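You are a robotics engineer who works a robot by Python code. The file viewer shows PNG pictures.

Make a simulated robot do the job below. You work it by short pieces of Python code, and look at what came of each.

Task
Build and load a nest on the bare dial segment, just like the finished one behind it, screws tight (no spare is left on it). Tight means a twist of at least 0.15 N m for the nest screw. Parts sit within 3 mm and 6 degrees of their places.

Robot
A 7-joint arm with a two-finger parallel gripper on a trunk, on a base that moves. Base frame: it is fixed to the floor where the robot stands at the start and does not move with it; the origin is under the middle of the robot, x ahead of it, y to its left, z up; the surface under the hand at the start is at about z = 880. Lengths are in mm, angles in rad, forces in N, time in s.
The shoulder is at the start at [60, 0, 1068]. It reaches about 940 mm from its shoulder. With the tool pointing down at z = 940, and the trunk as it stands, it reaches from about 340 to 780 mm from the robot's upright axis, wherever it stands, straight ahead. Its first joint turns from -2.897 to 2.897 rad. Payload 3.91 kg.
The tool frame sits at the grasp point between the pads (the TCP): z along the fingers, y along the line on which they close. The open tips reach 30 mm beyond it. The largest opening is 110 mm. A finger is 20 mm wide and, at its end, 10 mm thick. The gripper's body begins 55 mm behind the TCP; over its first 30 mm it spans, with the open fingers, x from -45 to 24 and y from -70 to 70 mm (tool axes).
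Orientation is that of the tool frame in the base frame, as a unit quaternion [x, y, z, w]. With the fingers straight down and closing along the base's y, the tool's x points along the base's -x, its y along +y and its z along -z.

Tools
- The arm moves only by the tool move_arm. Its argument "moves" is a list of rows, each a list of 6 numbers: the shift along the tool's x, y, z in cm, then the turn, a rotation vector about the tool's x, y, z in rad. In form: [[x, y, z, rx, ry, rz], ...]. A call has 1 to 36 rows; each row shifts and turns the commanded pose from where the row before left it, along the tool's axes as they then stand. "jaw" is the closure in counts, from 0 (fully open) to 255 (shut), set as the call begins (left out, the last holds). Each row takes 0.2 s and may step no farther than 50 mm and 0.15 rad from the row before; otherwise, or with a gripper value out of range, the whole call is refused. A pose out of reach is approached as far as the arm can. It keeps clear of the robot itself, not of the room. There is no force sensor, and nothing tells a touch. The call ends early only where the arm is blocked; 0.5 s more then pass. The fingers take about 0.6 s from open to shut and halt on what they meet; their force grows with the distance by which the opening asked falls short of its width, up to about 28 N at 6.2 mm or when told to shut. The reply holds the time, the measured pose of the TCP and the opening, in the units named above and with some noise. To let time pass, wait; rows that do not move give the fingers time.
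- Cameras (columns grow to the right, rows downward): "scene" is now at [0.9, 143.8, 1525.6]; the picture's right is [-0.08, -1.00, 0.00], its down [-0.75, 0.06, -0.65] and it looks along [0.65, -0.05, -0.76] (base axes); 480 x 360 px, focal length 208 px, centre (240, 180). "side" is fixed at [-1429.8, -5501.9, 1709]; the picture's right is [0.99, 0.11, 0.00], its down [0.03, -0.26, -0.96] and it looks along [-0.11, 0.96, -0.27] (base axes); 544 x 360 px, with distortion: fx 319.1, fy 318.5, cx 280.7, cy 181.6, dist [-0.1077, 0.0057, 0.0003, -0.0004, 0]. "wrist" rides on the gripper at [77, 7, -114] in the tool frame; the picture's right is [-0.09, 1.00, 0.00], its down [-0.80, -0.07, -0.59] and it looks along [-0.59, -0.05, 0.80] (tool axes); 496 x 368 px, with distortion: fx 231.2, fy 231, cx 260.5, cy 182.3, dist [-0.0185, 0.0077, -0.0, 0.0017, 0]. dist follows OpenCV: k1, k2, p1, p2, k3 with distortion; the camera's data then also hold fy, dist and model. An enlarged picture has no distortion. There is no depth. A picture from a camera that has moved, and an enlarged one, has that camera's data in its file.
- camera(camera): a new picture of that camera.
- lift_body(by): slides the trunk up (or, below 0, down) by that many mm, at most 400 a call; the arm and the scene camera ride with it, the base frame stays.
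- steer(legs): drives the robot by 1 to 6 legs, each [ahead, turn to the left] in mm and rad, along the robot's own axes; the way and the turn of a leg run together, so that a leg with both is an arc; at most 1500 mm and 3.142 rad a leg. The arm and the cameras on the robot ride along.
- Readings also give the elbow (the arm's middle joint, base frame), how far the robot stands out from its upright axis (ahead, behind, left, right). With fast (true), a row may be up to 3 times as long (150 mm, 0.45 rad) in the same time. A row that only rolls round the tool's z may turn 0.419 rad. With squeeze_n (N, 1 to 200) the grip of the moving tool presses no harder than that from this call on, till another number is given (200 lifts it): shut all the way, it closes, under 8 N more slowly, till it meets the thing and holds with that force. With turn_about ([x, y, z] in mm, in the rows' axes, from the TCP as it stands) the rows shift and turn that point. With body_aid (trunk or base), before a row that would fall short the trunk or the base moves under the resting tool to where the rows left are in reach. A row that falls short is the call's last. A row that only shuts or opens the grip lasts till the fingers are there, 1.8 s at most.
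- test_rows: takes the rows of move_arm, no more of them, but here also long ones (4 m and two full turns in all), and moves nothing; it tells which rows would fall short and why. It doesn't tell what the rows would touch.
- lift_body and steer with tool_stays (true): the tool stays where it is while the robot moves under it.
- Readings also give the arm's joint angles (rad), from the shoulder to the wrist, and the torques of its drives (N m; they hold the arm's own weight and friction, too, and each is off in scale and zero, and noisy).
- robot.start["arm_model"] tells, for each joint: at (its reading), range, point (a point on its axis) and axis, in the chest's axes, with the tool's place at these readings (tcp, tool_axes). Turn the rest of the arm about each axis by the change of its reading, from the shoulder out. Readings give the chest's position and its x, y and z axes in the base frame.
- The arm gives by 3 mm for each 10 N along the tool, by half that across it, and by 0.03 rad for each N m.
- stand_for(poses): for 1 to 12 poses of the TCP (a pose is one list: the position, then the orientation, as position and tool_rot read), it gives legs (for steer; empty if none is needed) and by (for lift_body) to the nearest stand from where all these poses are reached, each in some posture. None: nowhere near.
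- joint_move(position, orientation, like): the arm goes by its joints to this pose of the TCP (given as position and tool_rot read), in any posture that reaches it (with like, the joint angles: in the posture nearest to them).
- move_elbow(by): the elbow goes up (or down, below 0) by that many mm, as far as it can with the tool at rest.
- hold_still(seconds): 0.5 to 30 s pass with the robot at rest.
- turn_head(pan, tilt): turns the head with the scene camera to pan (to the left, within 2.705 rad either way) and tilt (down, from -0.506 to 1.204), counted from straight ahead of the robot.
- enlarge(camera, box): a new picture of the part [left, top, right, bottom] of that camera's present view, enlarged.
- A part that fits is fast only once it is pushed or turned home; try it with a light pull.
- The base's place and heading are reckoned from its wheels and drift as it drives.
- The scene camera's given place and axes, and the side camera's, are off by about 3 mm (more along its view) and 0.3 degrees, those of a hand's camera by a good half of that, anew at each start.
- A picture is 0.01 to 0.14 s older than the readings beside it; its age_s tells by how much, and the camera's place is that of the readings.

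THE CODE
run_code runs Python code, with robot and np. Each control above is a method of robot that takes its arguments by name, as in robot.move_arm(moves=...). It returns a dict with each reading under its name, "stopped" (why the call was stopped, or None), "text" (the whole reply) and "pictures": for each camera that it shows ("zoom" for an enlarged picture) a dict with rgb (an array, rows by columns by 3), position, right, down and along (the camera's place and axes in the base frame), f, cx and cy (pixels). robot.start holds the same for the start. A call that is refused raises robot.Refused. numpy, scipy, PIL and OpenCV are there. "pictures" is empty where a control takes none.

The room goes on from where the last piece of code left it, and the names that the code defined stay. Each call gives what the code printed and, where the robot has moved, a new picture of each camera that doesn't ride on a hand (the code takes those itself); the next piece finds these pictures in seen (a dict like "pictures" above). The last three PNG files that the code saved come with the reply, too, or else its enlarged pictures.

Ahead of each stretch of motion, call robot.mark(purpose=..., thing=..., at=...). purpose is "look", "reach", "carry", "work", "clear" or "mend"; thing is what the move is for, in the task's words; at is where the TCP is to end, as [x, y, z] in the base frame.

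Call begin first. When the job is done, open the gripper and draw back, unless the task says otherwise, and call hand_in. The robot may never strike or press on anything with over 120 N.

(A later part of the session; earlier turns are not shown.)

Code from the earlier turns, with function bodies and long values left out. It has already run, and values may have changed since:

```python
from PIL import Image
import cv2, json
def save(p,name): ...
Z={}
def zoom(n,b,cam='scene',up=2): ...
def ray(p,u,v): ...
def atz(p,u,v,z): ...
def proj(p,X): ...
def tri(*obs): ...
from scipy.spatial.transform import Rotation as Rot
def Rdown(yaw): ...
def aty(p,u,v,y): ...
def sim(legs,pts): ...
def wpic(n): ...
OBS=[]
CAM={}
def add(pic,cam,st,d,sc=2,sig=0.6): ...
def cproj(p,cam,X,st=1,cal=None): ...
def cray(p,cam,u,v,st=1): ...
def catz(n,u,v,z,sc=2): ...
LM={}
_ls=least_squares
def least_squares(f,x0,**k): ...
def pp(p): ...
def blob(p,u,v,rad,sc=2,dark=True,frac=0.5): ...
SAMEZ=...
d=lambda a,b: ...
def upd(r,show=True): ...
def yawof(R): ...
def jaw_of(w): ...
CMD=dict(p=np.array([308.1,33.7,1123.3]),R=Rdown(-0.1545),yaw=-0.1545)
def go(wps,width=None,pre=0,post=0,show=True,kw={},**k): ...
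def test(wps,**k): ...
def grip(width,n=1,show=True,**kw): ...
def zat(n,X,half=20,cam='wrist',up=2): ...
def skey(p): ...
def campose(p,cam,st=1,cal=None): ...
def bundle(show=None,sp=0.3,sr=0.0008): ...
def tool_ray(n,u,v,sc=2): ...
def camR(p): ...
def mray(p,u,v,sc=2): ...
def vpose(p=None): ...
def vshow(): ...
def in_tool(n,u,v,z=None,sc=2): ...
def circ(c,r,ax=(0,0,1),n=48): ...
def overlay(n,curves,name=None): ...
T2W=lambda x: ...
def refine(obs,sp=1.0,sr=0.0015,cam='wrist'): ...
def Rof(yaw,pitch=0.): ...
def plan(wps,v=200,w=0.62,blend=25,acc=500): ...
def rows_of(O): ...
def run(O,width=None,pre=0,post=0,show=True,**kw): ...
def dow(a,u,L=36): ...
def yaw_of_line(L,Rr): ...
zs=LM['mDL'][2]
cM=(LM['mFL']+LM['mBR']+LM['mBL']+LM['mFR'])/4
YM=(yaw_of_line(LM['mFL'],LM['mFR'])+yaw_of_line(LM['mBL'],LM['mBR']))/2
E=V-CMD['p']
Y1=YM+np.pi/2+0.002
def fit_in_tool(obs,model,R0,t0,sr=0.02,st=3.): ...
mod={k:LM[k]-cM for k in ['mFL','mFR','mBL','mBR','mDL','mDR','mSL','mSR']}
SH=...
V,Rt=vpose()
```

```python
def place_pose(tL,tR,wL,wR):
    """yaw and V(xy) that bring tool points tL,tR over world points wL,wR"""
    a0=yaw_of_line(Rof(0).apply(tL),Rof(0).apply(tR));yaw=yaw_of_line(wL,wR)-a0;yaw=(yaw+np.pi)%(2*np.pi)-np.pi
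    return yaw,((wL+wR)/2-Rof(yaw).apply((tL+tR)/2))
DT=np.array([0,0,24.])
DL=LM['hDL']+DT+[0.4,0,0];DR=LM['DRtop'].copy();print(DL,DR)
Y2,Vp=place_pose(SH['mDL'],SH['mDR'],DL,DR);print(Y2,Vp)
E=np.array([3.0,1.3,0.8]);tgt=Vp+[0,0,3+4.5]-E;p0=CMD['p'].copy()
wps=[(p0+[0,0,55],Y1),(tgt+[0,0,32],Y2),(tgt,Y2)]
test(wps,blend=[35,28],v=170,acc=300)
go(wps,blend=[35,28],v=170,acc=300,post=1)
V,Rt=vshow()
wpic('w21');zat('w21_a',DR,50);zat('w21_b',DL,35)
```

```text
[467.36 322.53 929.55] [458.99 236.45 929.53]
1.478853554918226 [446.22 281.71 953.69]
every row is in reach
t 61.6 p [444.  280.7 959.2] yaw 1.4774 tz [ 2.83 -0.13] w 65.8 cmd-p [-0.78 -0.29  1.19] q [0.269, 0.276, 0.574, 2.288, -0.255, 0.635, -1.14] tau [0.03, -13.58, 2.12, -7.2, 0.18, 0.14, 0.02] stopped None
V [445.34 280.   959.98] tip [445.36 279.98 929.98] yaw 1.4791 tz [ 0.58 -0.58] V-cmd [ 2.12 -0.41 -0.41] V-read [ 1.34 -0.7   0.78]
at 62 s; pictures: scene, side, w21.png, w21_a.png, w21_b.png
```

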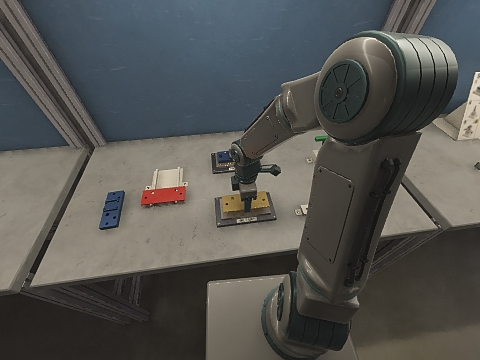

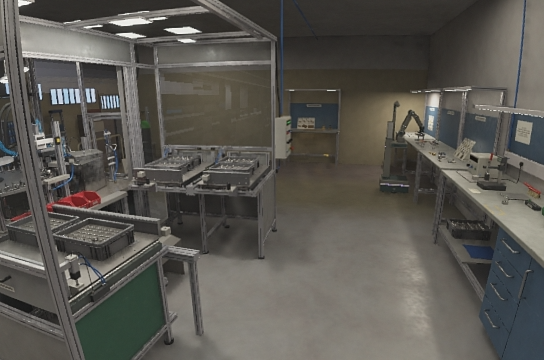

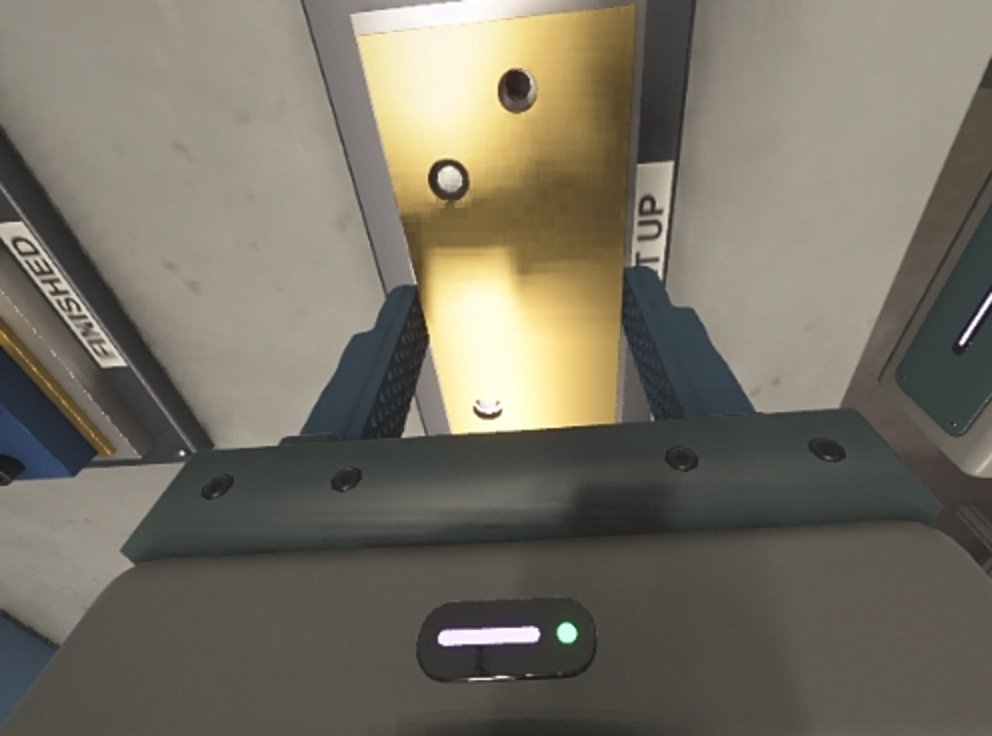

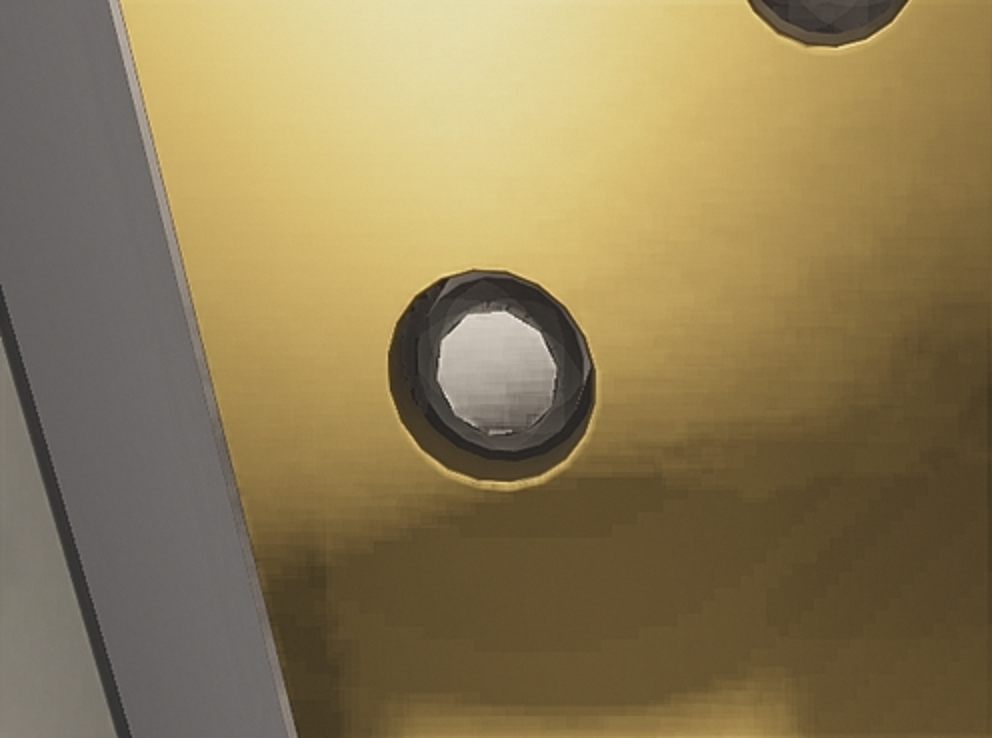

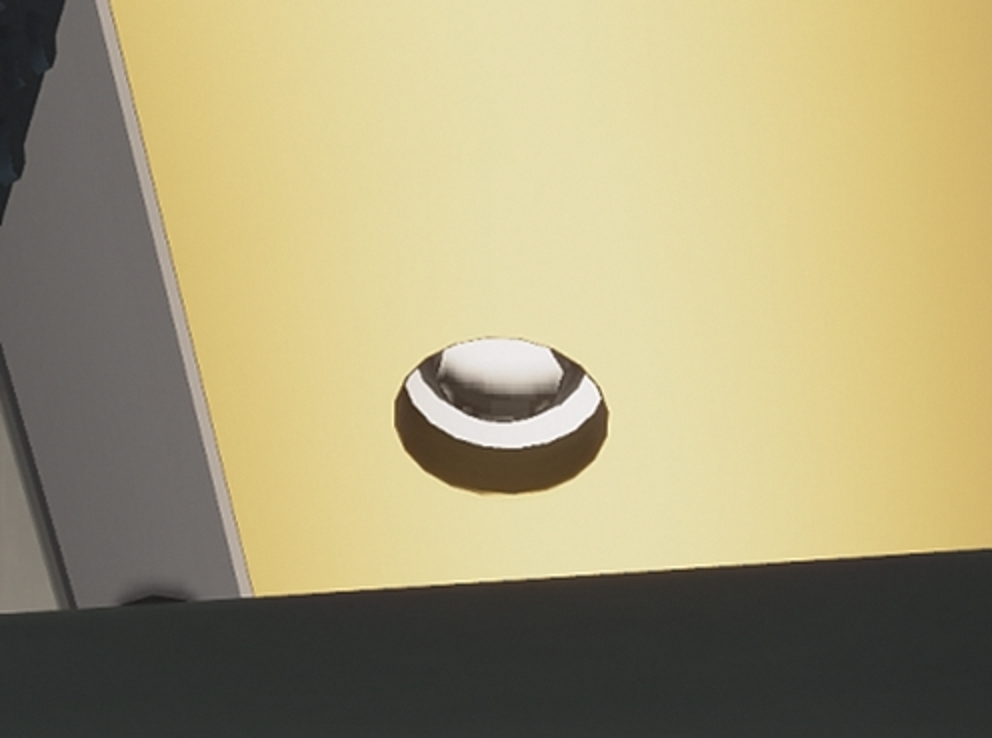

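```python
zt=V[2]-929.5
tR=in_tool('w21_a',497,372,zt);tL=in_tool('w21_b',501,374,zt)
hR=in_tool('w21_a',493,378,24.1);hL=in_tool('w21_b',501.5,415,24.2)
print(tR,hR,tL,hL)
dt=((tR-hR)+(tL-hL))/2;dt[2]=0;dv=Rt.apply(dt);dv[2]=0
dyaw=yaw_of_line(Rt.apply(tL),Rt.apply(tR))-yaw_of_line(Rt.apply(hL),Rt.apply(hR));print(dv,dyaw)
p0=CMD['p']+dv;Y3=CMD['yaw']+dyaw*0.7
drop=V[2]-30-905.6-0.8;print(drop)
run(np.array([np.r_[p0+[0,0,-h],Y3] for h in (1,2.5,4.5,7.5,11.5,16,20,drop-1,drop)]),post=1)
V,Rt=vshow()
wpic('w22');zat('s22',(LM['hDL']+LM['hDR'])/2+[-15,0,5],34,'scene')
```

```text
[ 42.3  -17.71  30.48] [ 43.54 -16.91  24.1 ] [-44.92 -17.89  30.48] [-42.49 -17.18  24.2 ]
[0.92 1.76 0.  ] 0.0010325186630180672
23.584843820719424
t 63.7 p [444.5 281.8 937.4] yaw 1.4774 tz [ 2.83 -0.13] w 65.8 cmd-p [-0.36  0.37 -0.59] q [0.227, 0.332, 0.539, 2.3, -0.314, 0.574, -1.079] tau [-0.42, -14.1, 2.21, -6.44, 0.04, -0.06, 0.09] stopped None
V [447.7  282.68 936.86] tip [447.75 282.61 906.86] yaw 1.4782 tz [ 1.45 -2.41] V-cmd [3.56 0.51 0.05] V-read [ 3.2   0.88 -0.54]
at 64 s; pictures: scene, side, w22.png, s22.png
```

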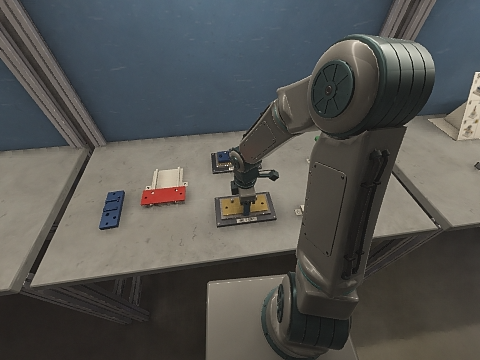

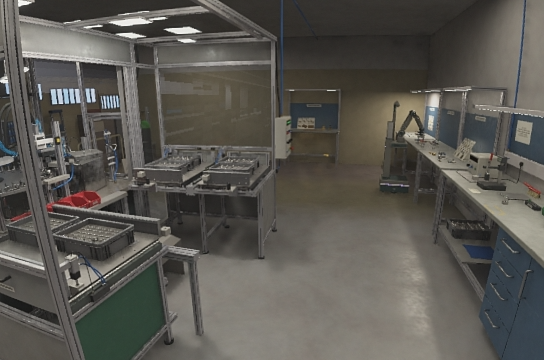

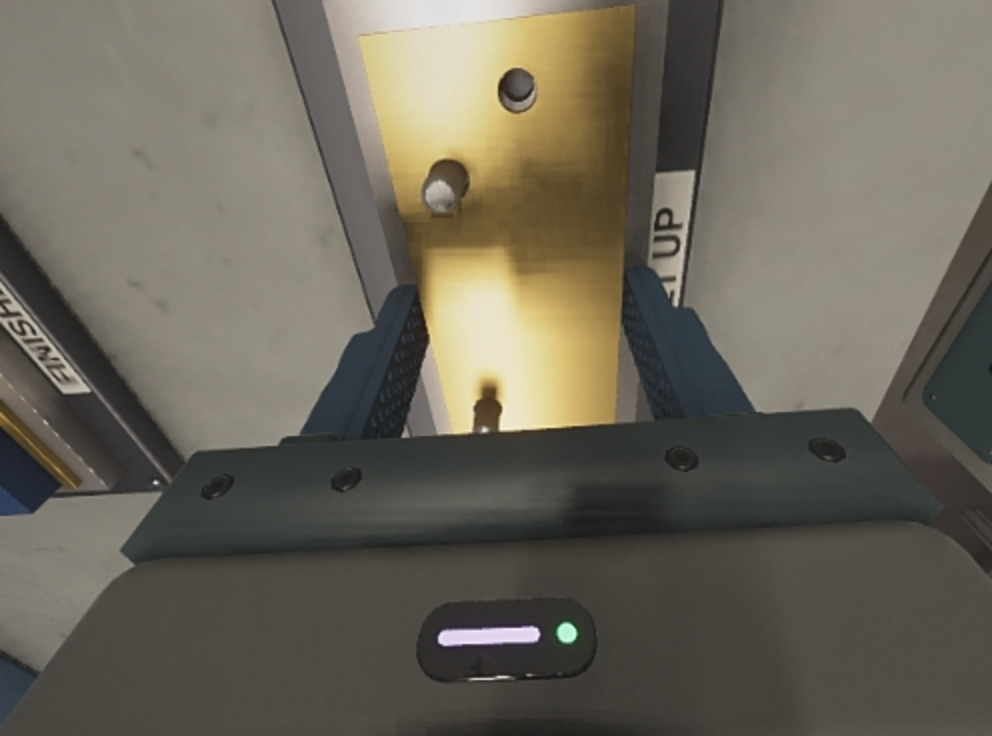

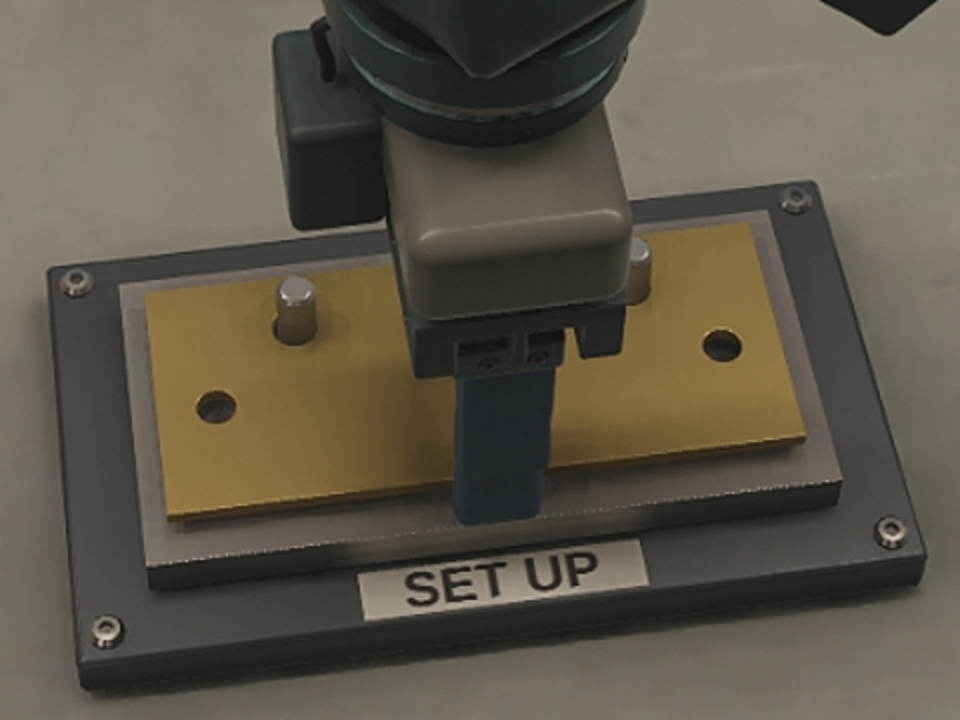

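```python
for k in ['pFL','pFR','pBL','pBR','pSL','pSR','pDR','pF']: print(k,LM[k])
cP=(LM['pFL']+LM['pFR']+LM['pBL']+LM['pBR'])/4
ax=(LM['pFL']-LM['pFR'])+(LM['pBL']-LM['pBR']);YB=float(np.arctan2(ax[1],ax[0]));print(cP,YB)
robot.mark(purpose='clear',thing='gold shim',at=[446,282,975])
p0=CMD['p'].copy()
run(np.array([np.r_[p0+[0,0,h],Y3] for h in (0,0.5,6,18)]),width=76,squeeze_n=200)
robot.mark(purpose='reach',thing='blue nest plate',at=[555,748,913])
E=np.array([2.5,1.2,0.5]);tgt=np.r_[cP[:2],958]-E;p0=CMD['p'].copy()
wps=[(p0+[0,0,45],Y3),(tgt+[0,0,36],YB),(tgt,YB)]
test(wps,blend=[22,30])
go(wps,blend=[22,30],acc=400,v=210,w=0.7,post=1)
V,Rt=vshow()
wpic('w23');zat('s23',cP,30,'scene')
zoom('w23_a',[170,0,370,148.4],'wrist');CAM['w23_a']=('wrist',1)
```

```text
pFL [632.91 772.66 895.37]
pFR [480.96 778.24 895.37]
pBL [631.11 716.86 895.37]
pBR [478.72 722.46 895.37]
pSL [620.3  749.23 895.37]
pSR [492.01 754.27 895.37]
pDR [511.26 732.38 895.37]
pF [529.29 758.73 895.37]
[555.93 747.55 895.37] -0.03672886890427008
t 65.5 p [443.7 282.9 956.2] yaw 1.4774 tz [1.48 1.35] w 75.9 cmd-p [ 0.44 -0.73 -1.39] q [0.258, 0.284, 0.569, 2.288, -0.264, 0.627, -1.126] tau [0.29, -12.42, 2.01, -5.99, 0.11, 0.11, 0.04] stopped None
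every row is in reach
t 68.9 p [553.5 746.3 959.6] yaw -0.0340 tz [-5.96  2.1 ] w 75.9 cmd-p [-0.07  0.05 -2.1 ] q [-0.857, 1.019, 0.276, 0.887, -0.241, 1.264, 0.96] tau [-0.68, -28.03, 2.46, -8.55, 0.03, -0.02, 0.09] stopped None
V [557.1  746.19 959.62] tip [557.02 746.23 929.62] yaw -0.0353 tz [-2.43  1.08] V-cmd [ 3.67 -0.16  2.12] V-read [ 3.6  -0.11  0.02]
at 69 s; pictures: scene, side, w23.png, s23.png, w23_a.png
```

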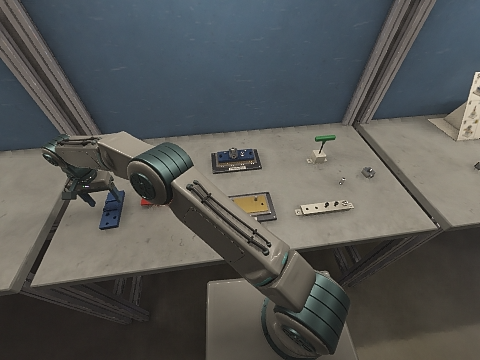

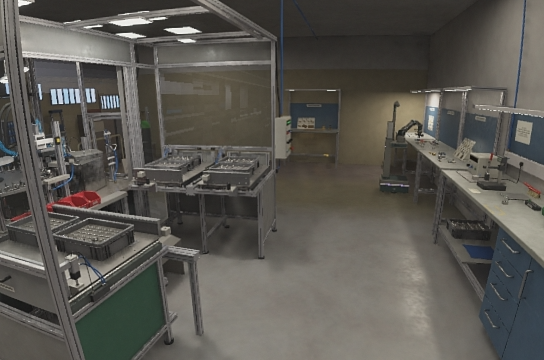

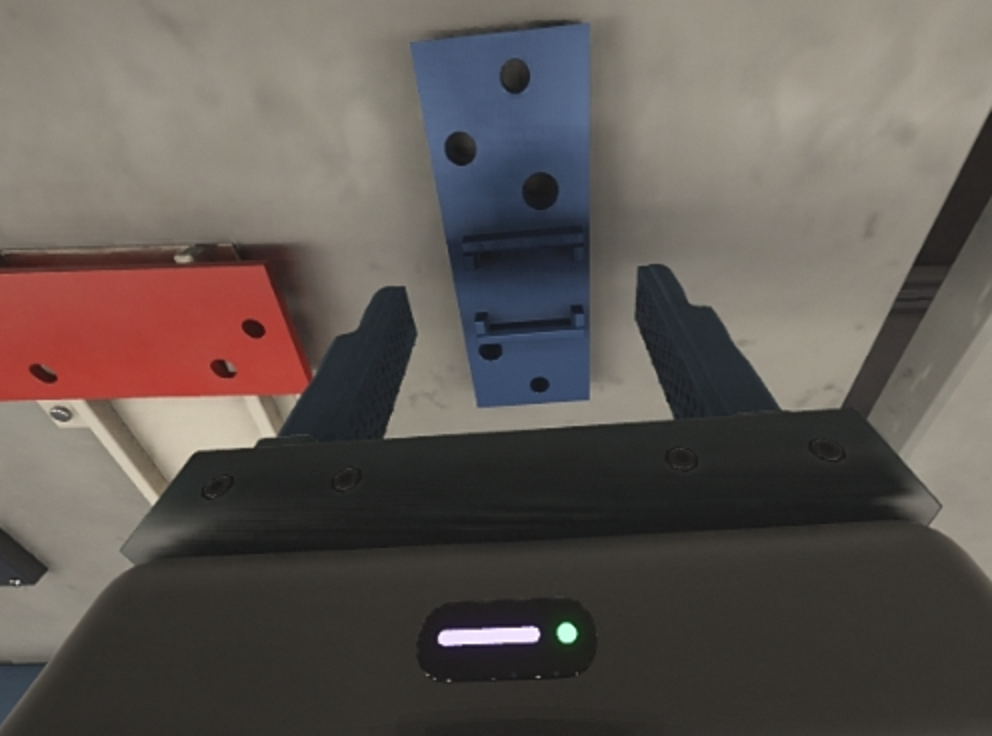

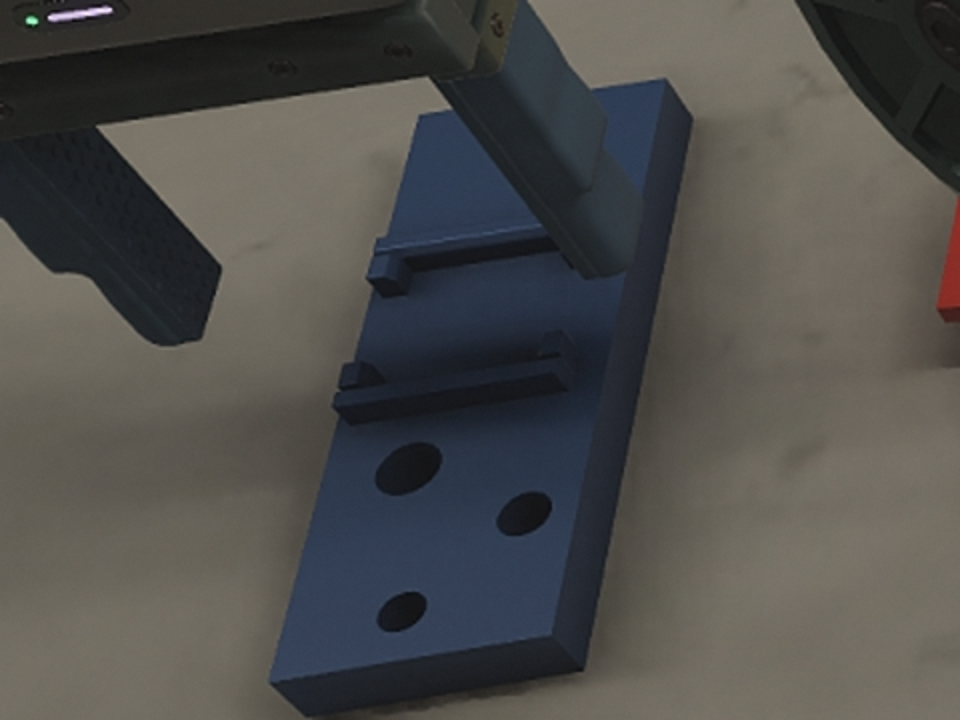

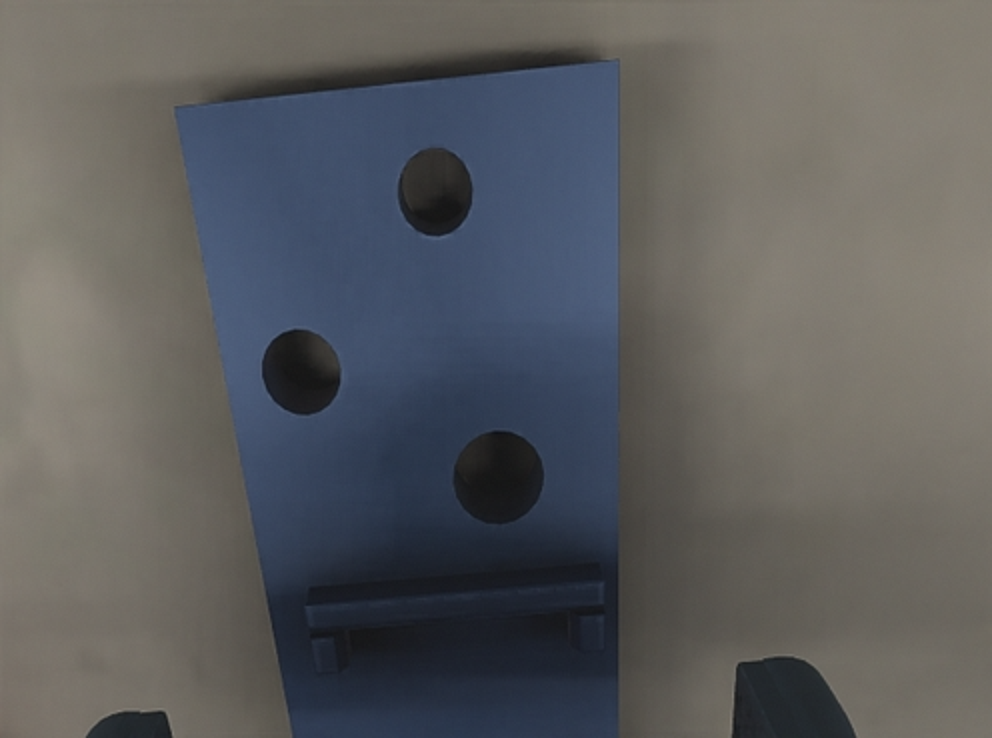

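```python
def zoomb(n,b,cam='wrist',g=0.65):
    p=zoom(n,b,cam);CAM[n]=(cam,1)
    im=cv2.resize(np.asarray(p['rgb']).astype(np.uint8),None,fx=2,fy=2,interpolation=cv2.INTER_CUBIC).astype(float)
    im=255*np.clip(im/np.percentile(im,99.5),0,1)**g;Image.fromarray(im.astype(np.uint8)).save(n+'.png');return p
zoomb('w23_b',[200,108,335,208.2]);zoomb('s23_b',[226,186,280,226.5],'scene',0.9);
```

```text
at 69 s; pictures: w23_b.png, s23_b.png
```

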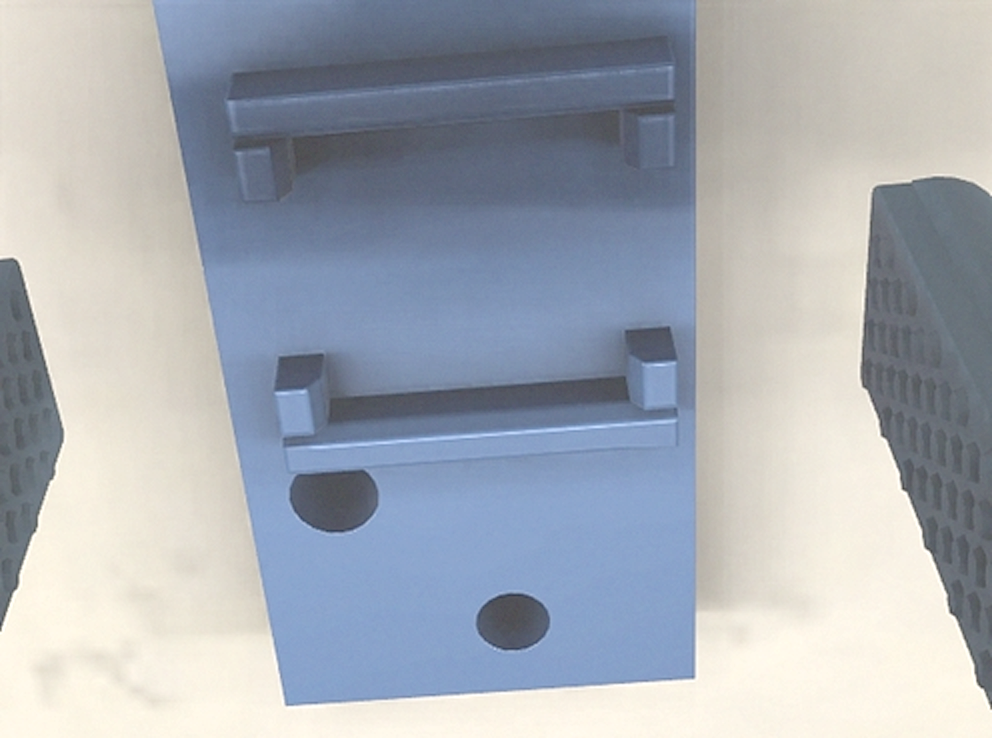

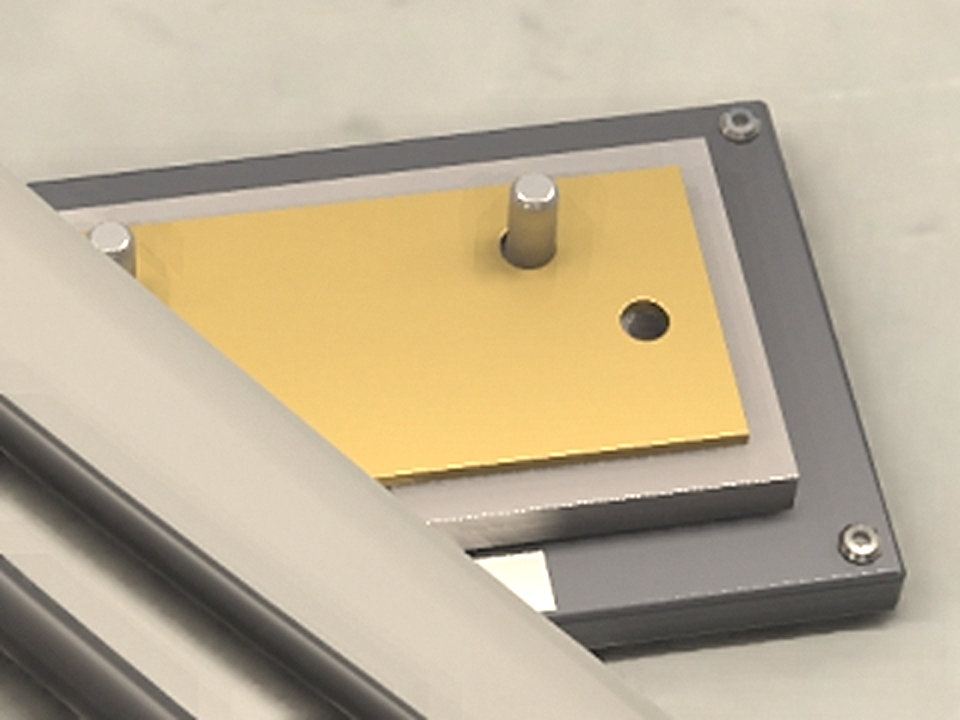

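```python
add('w23_a','wrist',1,dict(pSR=(435.5,191.5),pDR=(302,372),pF=(498.5,477),pBR=(175,107),pFR=(620,60)),sig=0.7)
add('w23_b','wrist',1,dict(pSL=(513,621.5),pDL=(334,497.5),pBL=(286,705),pFL=(695,678),kRB=(227,101),kRF=(674,64),kLB=(289,473),kLF=(678,443)),sig=0.8)
add('s1_plate','scene',1,dict(pDL=(561,185),kLF=(343,229),kLB=(556,197),kRF=(301,394),kRB=(523,362)),sig=1.5)
SAMEZ[6].append('pDL');SAMEZ.append(['kRB','kRF','kLB','kLF'])
PK=['pFL','pFR','pBL','pBR','pSL','pSR','pDR','pDL','pF','kRB','kRF','kLB','kLF']
bundle(PK+['hDL','hDR','pBRb'],sp=0.8,sr=0.0012)
zp=LM['pSL'][2]
print(np.linalg.norm(LM['pDL']-LM['pDR']),np.linalg.norm(LM['pSL']-LM['pSR']),'dia',[round(float(np.linalg.norm(catz('w23_a',a,y,zp)-catz('w23_a',b,y,zp))),2) for a,b,y in[(262,342,372),(398,473,191),(453,544,477)]])
cP=(LM['pFL']+LM['pFR']+LM['pBL']+LM['pBR'])/4
ax=(LM['pFL']-LM['pFR'])+(LM['pBL']-LM['pBR']);YB=float(np.arctan2(ax[1],ax[0]));print(cP,YB)
PM={k:Rot.from_euler('z',-YB).apply(LM[k]-cP) for k in PK}  # plate frame: x to its left end, y to its front
for k,q in dict(inR=(290,134),inL=(330,425),blkBR=(272,196),blkFR=(640,166),blkBL=(311,390),blkFL=(643,366)).items(): print(k,Rot.from_euler('z',-YB).apply(catz('w23_b',*q,LM['kRB'][2])-cP))
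for k,q in dict(bBL=(326,354),bFL=(625,330),wL=(330,398),wL2=(625,378),bBR=(291,188),bFR=(621,154)).items(): print(k,Rot.from_euler('z',-YB).apply(catz('w23_b',*q,zp)-cP))
print(PM)
V,Rt=vshow()
```

```text
cost 117.25976301781617 638
scene [ 1.61 -1.31 -4.02] [-2.08  3.71  3.06] wrist [-0.94 -0.76  2.48] [ 2.72 -0.18  3.13] sd [0.66 0.64 0.84] [1.55 1.07 1.18]
 st [ 234.5   52.9 1237.4] [0.19 0.56 0.45] [-0.53  0.03 -0.43]
 st [ 239.3 -168.7 1237.9] [ 0.43 -0.84  0.5 ] [ 0.87 -0.62 -0.31]
 st [ 307.4   81.2 1046.5] [0.35 0.14 0.01] [-0.04  0.11  0.01]
 st [ 312.1   83.7 1088.1] [-0.02 -0.63  0.13] [ 0.36  0.74 -0.54]
 st [ 383.8  254.3 1086.7] [-0.36 -0.23 -0.15] [ 0.16 -0.34  0.36]
 st [ 391.4  336.9 1089.7] [-0.43  0.27  0.28] [ 0.18 -0.27  0.66]
 st [ 421.8  -33.2 1006.6] [ 0.09  0.28 -0.5 ] [-0.14  0.56  0.4 ]
 st [ 480.   756.4 1073.3] [ 0.47 -0.36 -0.82] [0.13 0.17 0.26]
 st [ 500.6  403.9 1085.3] [-0.19 -0.28  0.82] [-0.12 -0.11  0.14]
 st [ 644.9  477.4 1070.6] [-0.8   0.95 -0.49] [-0.43 -0.27 -0.1 ]
hDL [466.87 322.41 905.78] [0.55 0.61 0.82]
hDR [458.34 236.57 905.78] [0.56 0.63 0.82]
kLB [587.63 724.11 904.89] [0.95 0.79 1.33]
kLF [589.27 769.8  904.89] [0.97 0.84 1.34]
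kRB [541.99 725.97 904.88] [0.83 0.78 1.33]
kRF [543.9  771.42 904.89] [0.85 0.83 1.33]
pBL [630.34 715.31 896.91] [0.88 0.8  1.14]
pBR [478.83 721.38 896.91] [0.73 0.77 1.14]
pBRb [478.49 721.14 881.75] [1.28 1.22 1.8 ]
pDL [576.5  732.41 927.65] [1.58 0.88 2.22]
pDR [511.08 731.03 896.92] [0.76 0.78 1.14]
pF [529.02 757.24 896.92] [0.78 0.81 1.14]
pFL [632.52 771.02 896.92] [0.91 0.85 1.14]
pFR [481.12 777.13 896.91] [0.76 0.82 1.14]
pSL [619.72 747.62 896.91] [0.88 0.82 1.14]
pSR [491.91 752.78 896.93] [0.75 0.8  1.14]
bad [('fin2', 'fsL', [2.9, 1.3]), ('fin2', 'fsR', [3.2, 1.2]), ('s11_d', 'lF', [-0.9, -2.7]), ('s1_fin', 'fsL', [-1.6, -0.2]), ('s1_fin', 'fsR', [-1.8, -0.1]), ('s1_plate', 'pDL', [-47.9, -1.1]), ('shims', 'mFL', [-1.1, -2.2]), ('w5_d', 'lN', [0.1, -1.7])]
72.287502233255 127.90881733594674 dia [11.35, 9.8, 13.61]
[555.7  746.21 896.91] -0.040179388737042646
inR [ -8.81 -14.84   7.97]
inL [ 26.64 -15.17   7.97]
blkBR [ -2.15 -17.69   7.97]
blkFR [-2.16 21.1   7.97]
blkBL [ 21.79 -16.73   7.97]
blkFL [21.93 21.    7.97]
bBL [ 21.75 -15.45   0.  ]
bFL [21.6  19.68  0.  ]
wL [ 27.77 -15.73   0.  ]
wL2 [28.07 19.53  0.  ]
bBR [  0.62 -16.63   0.  ]
bFR [-0.2  19.75  0.  ]
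{'pFL': array([75.76, 27.87,  0.01]), 'pFR': array([-75.76,  27.9 ,  -0.  ]), 'pBL': array([ 75.81, -27.87,   0.  ]), 'pBR': array([-75.81, -27.9 ,  -0.  ]), 'pSL': array([63.91,  3.98,  0.  ]), 'pSR': array([-64.  ,   4.  ,   0.02]), 'pDR': array([-43.98, -16.96,   0.01]), 'pDL': array([ 21.33, -12.96,  30.74]), 'pF': array([-27.1 ,   9.95,   0.01]), 'kRB': array([-12.89, -20.77,   7.97]), 'kRF': array([-12.81,  24.71,   7.98]), 'kLB': array([ 32.79, -20.8 ,   7.98]), 'kLF': array([32.59, 24.92,  7.98])}
V [556.07 747.02 960.09] tip [556.   747.06 930.09] yaw -0.0354 tz [-2.53  1.38] V-cmd [2.65 0.67 2.59] V-read [2.57 0.72 0.49]
at 69 s; pictures: none, as the robot has not moved
```

```python
SAMEZ[6].remove('pDL');[g for g in SAMEZ if 'pSL' in g][0].append('pDL');LM['pDL']=catz('w23_b',334,497.5,896)
bundle(PK+['hDL','hDR','pBRb'],sp=0.8,sr=0.0012)
zp=LM['pSL'][2]
print(np.linalg.norm(LM['pDL']-LM['pDR']),np.linalg.norm(LM['pSL']-LM['pSR']),'dia',[round(float(np.linalg.norm(catz('w23_a',a,y,zp)-catz('w23_a',b,y,zp))),2) for a,b,y in[(262,342,372),(398,473,191),(453,544,477)]])
cP=(LM['pFL']+LM['pFR']+LM['pBL']+LM['pBR'])/4
ax=(LM['pFL']-LM['pFR'])+(LM['pBL']-LM['pBR']);YB=float(np.arctan2(ax[1],ax[0]));print(cP,YB)
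PM={k:Rot.from_euler('z',-YB).apply(LM[k]-cP) for k in PK};print(PM)
V,Rt=vshow()
assert abs(np.linalg.norm(LM['pDL']-LM['pDR'])-86)<1.5 and abs(cP[2]-896)<2
E=V-CMD['p']-[0,0,1.0]
go([(np.r_[cP[:2]+[0.5,0],cP[2]-12+30]-E,YB)],v=90,acc=250,post=1)
V,Rt=vshow()
grip(0,n=2,squeeze_n=200)
V,Rt=vshow()
zoomb('w24_a',[150,0,380,170.6],g=0.8)
robot.mark(purpose='carry',thing='blue nest plate',at=[446,282,942])
go([(CMD['p']+[0,0,12],YB)],v=50,acc=150)
V,Rt=vshow()
zoomb('w25_a',[150,0,380,170.6],g=0.8);zoomb('w25_b',[200,140,320,229],g=0.8)
```

```text
cost 49.02252871132103 638
scene [ 1.33 -0.31 -3.65] [-0.91  4.    2.41] wrist [-0.73 -0.85  2.61] [ 2.51 -0.16  2.45] sd [0.66 0.64 0.85] [1.55 1.06 1.18]
 st [ 234.5   52.9 1237.4] [0.28 0.59 0.47] [-0.57  0.01 -0.35]
 st [ 239.3 -168.7 1237.9] [ 0.51 -0.8   0.36] [ 0.84 -0.52 -0.25]
 st [ 307.4   81.2 1046.5] [0.36 0.24 0.02] [-0.08  0.12  0.01]
 st [ 312.1   83.7 1088.1] [ 0.02 -0.55  0.01] [ 0.32  0.6  -0.49]
 st [ 383.8  254.3 1086.7] [-0.46 -0.27 -0.24] [ 0.18 -0.38  0.37]
 st [ 391.4  336.9 1089.7] [-0.59  0.18  0.19] [ 0.17 -0.37  0.64]
 st [ 421.8  -33.2 1006.6] [ 0.04  0.47 -0.56] [-0.22  0.67  0.41]
 st [ 480.   756.4 1073.3] [ 0.63 -0.57 -0.24] [ 0.22  0.26 -0.01]
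 st [ 500.6  403.9 1085.3] [-0.25 -0.32  0.79] [-0.08 -0.16  0.18]
 st [ 644.9  477.4 1070.6] [-0.73  0.84 -0.52] [-0.38 -0.23 -0.12]
hDL [466.71 322.43 905.84] [0.55 0.6  0.83]
hDR [458.26 236.66 905.84] [0.56 0.63 0.83]
kLB [588.24 724.36 903.62] [0.93 0.79 1.31]
kLF [589.84 770.19 903.62] [0.96 0.85 1.31]
kRB [542.46 726.19 903.61] [0.81 0.78 1.31]
kRF [544.33 771.78 903.62] [0.83 0.83 1.31]
pBL [630.86 715.63 895.87] [0.87 0.81 1.13]
pBR [479.1  721.57 895.86] [0.71 0.77 1.12]
pBRb [478.22 720.79 881.51] [1.27 1.22 1.79]
pDL [597.64 727.78 895.87] [0.84 0.8  1.13]
pDR [511.39 731.26 895.87] [0.74 0.78 1.13]
pF [529.34 757.52 895.87] [0.77 0.81 1.13]
pFL [633.   771.41 895.87] [0.9  0.86 1.13]
pFR [481.35 777.39 895.86] [0.74 0.82 1.13]
pSL [620.2  747.97 895.87] [0.87 0.83 1.13]
pSR [492.18 753.02 895.88] [0.73 0.8  1.13]
bad [('s11_d', 'lF', [-1.0, -2.3]), ('shims', 'mFL', [-1.1, -2.3]), ('w5_d', 'lN', [0.1, -1.7])]
86.31701823520942 128.1182582068588 dia [11.37, 9.81, 13.63]
[556.08 746.5  895.86] -0.03926652366481113
{'pFL': array([75.88, 27.91,  0.01]), 'pFR': array([-75.88,  27.93,  -0.01]), 'pBL': array([ 75.94, -27.91,   0.01]), 'pBR': array([-75.94, -27.93,  -0.  ]), 'pSL': array([64.01,  3.99,  0.  ]), 'pSR': array([-64.11,   4.01,   0.01]), 'pDR': array([-44.05, -16.98,   0.01]), 'pDL': array([ 42.26, -17.07,   0.01]), 'pF': array([-27.15,   9.96,   0.01]), 'kRB': array([-12.81, -20.83,   7.74]), 'kRF': array([-12.73,  24.79,   7.75]), 'kLB': array([ 33.01, -20.86,   7.75]), 'kLF': array([32.8 , 25.  ,  7.76])}
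V [556.29 747.37 959.33] tip [556.21 747.41 929.33] yaw -0.0351 tz [-2.62  1.31] V-cmd [2.87 1.02 1.83] V-read [ 2.79  1.07 -0.27]
t 70.2 p [553.4 746.4 915.1] yaw -0.0340 tz [-5.96  2.1 ] w 75.9 cmd-p [ 0.31 -0.92 -2.07] q [-0.855, 1.061, 0.265, 0.932, -0.246, 1.175, 0.962] tau [0.32, -29.35, 2.4, -7.59, 0.14, -0.03, 0.0] stopped None
V [557.37 744.85 914.62] tip [557.28 744.99 884.62] yaw -0.0350 tz [-3.01  4.48] V-cmd [ 3.66 -0.63  1.59] V-read [ 3.97 -1.55 -0.48]
t 71.0 p [553.3 746.8 915.4] yaw -0.0340 tz [-6.   0.1] w 55.6 cmd-p [ 0.41 -1.32 -2.37] q [-0.857, 1.065, 0.264, 0.927, -0.246, 1.18, 0.962] tau [0.8, -28.4, 2.65, -8.11, 0.35, -0.23, -0.05] stopped None
V [557.39 745.22 914.95] tip [557.31 745.32 884.95] yaw -0.0347 tz [-2.8   3.16] V-cmd [ 3.68 -0.26  1.92] V-read [ 4.09 -1.58 -0.45]
t 72.0 p [554.1 746.2 926.2] yaw -0.0340 tz [-6.   0.1] w 55.6 cmd-p [-0.39 -0.72 -1.17] q [-0.857, 1.047, 0.265, 0.925, -0.243, 1.197, 0.962] tau [0.27, -31.49, 2.88, -9.24, 0.08, 0.05, 0.05] stopped None
V [554.84 745.96 926.58] tip [554.72 745.94 896.58] yaw -0.0339 tz [-4.17 -0.55] V-cmd [1.13 0.48 1.55] V-read [ 0.74 -0.24  0.38]
at 72 s; pictures: scene, side, w24_a.png, w25_a.png, w25_b.png
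```

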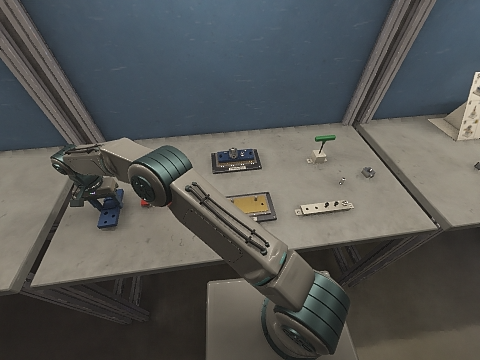

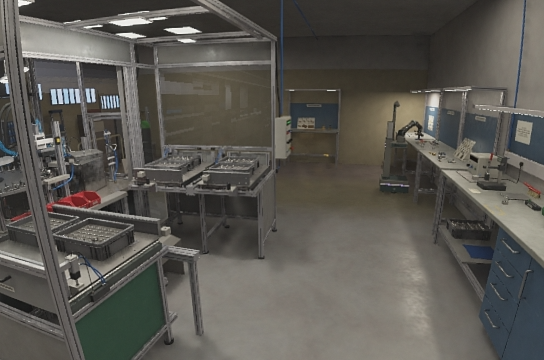

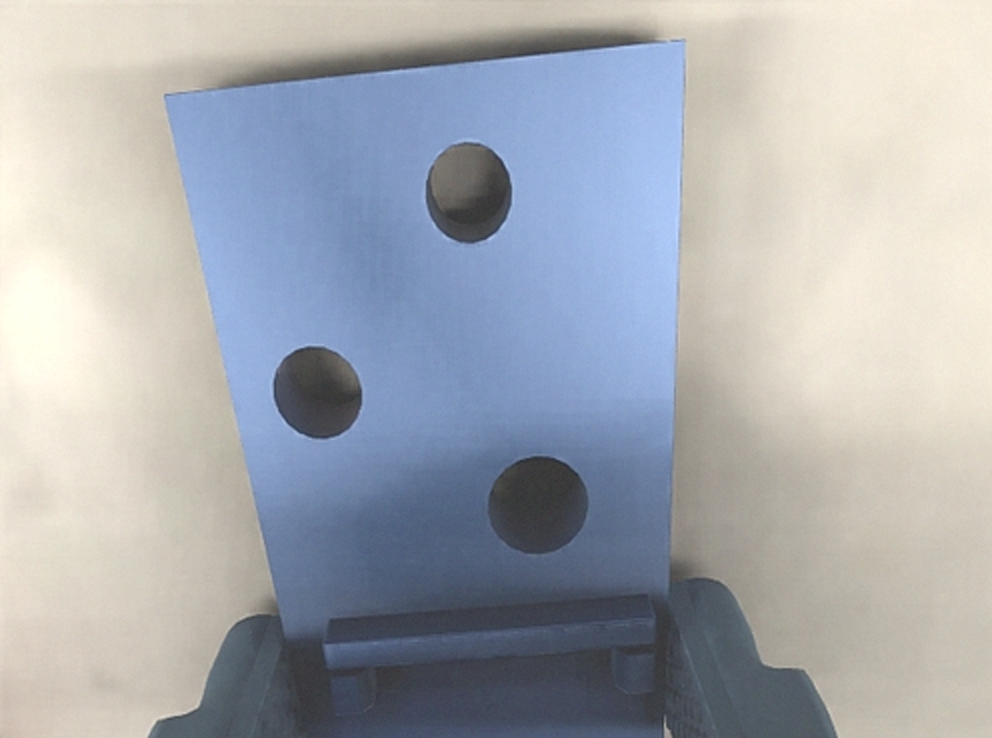

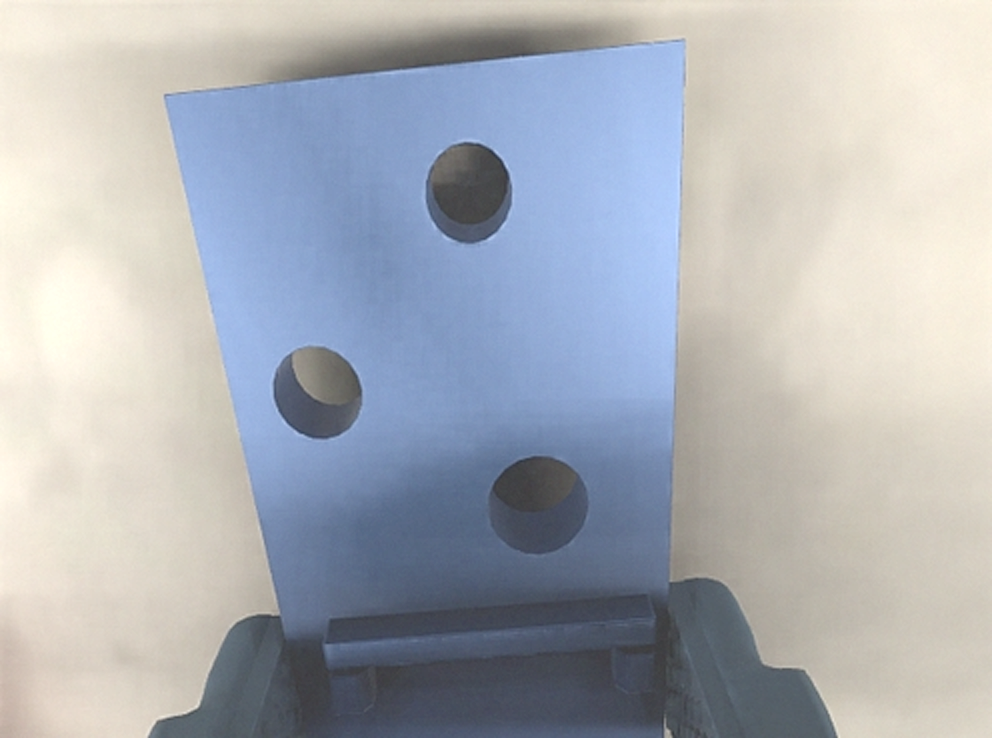

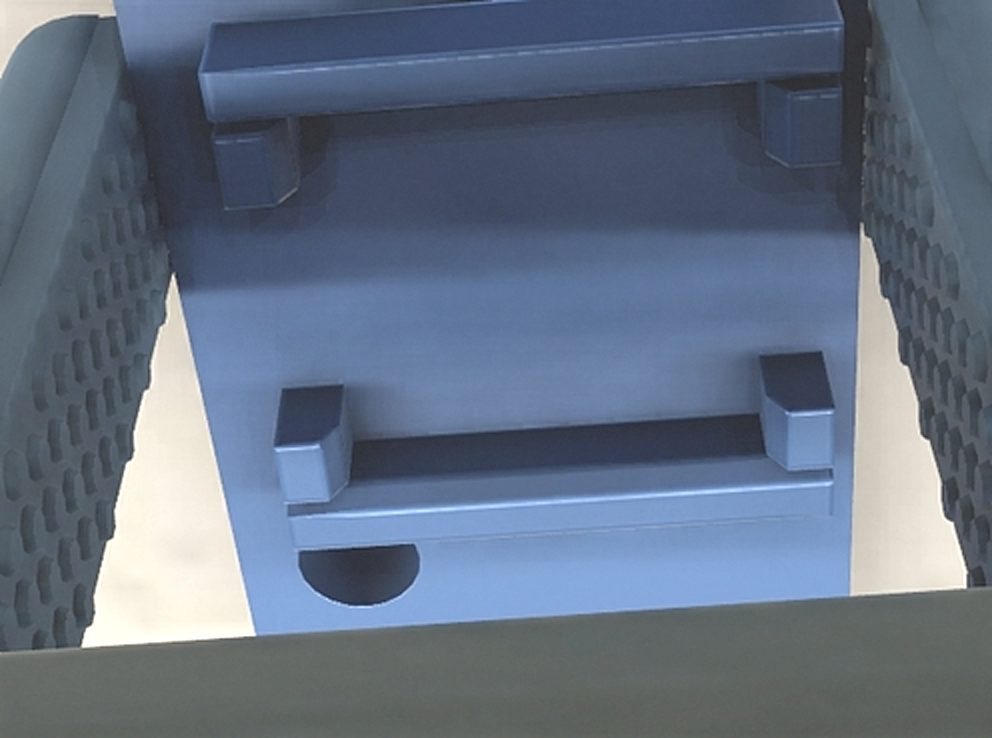

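```python
PT=fit_in_tool({'w25_a':dict(pSR=(468.5,192),pDR=(317.5,392),pF=(538,504.5),pBR=(164,95),pFR=(686,39)),'w25_b':dict(pDL=(359,563))},PM,Rof(0).inv(),np.array([0,0,19.]),sr=0.006)
print(PT)
DL=LM['hDL']+[0.3,0,24];DR=LM['hDR']+[0.3,0,24]
Y4,Vp=place_pose(PT['pDL'],PT['pDR'],DL,DR);print(Y4,Vp)
E=np.array([2.6,0.4,0.0]);tgt=Vp+[0,0,15+4.5]-E;p0=CMD['p'].copy()
wps=[(p0+[0,0,70],YB),(tgt+[0,0,32],Y4),(tgt,Y4)]
test(wps,blend=[40,28],v=180,acc=300,w=0.62)
go(wps,blend=[40,28],v=180,acc=300,w=0.62,post=1)
V,Rt=vshow()
zoomb('w26_a',[150,0,380,170.6],g=0.8);zoomb('w26_b',[190,55,270,114.4],g=0.7);zat('s26',(LM['hDL']+LM['hDR'])/2+[-15,0,25],34,'scene')
```

```text
fit [ 0.84 -0.02 -0.22] [-0.47 -1.93  4.26] res [ 0.1 -0.   0.2  0.3 -0.1  0.2 -0.1 -0.4 -0.3  0.1  0.2 -0.1]
{'pFL': array([-75.16,  27.56,  18.61]), 'pFR': array([76.6 , 28.23, 18.92]), 'pBL': array([-74.98, -28.26,  18.64]), 'pBR': array([ 76.9 , -27.63,  18.94]), 'pSL': array([-63.19,   3.69,  18.65]), 'pSR': array([64.93,  4.26, 18.88]), 'pDR': array([ 44.96, -16.82,  18.86]), 'pDL': array([-41.35, -17.28,  18.7 ]), 'pF': array([27.94, 10.05, 18.82]), 'kRB': array([ 13.75, -20.8 ,  11.07]), 'kRF': array([13.48, 24.82, 11.03]), 'kLB': array([-32.07, -21.02,  10.97]), 'kLF': array([-32.06,  24.83,  10.94])}
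1.4779011732590943 [445.98 282.92 948.62]
every row is in reach
t 76.3 p [443.3 283.3 970.5] yaw 1.4760 tz [1.61 4.17] w 55.6 cmd-p [ 0.08 -0.78 -2.38] q [0.312, 0.257, 0.627, 2.278, -0.239, 0.667, -1.143] tau [0.76, -13.47, 1.8, -6.84, 0.09, -0.09, 0.02] stopped None
V [444.85 283.44 969.92] tip [444.87 283.49 939.92] yaw 1.4756 tz [0.63 1.5 ] V-cmd [1.47 0.92 1.8 ] V-read [ 1.55  0.14 -0.58]
at 76 s; pictures: scene, side, w26_a.png, w26_b.png, s26.png
```

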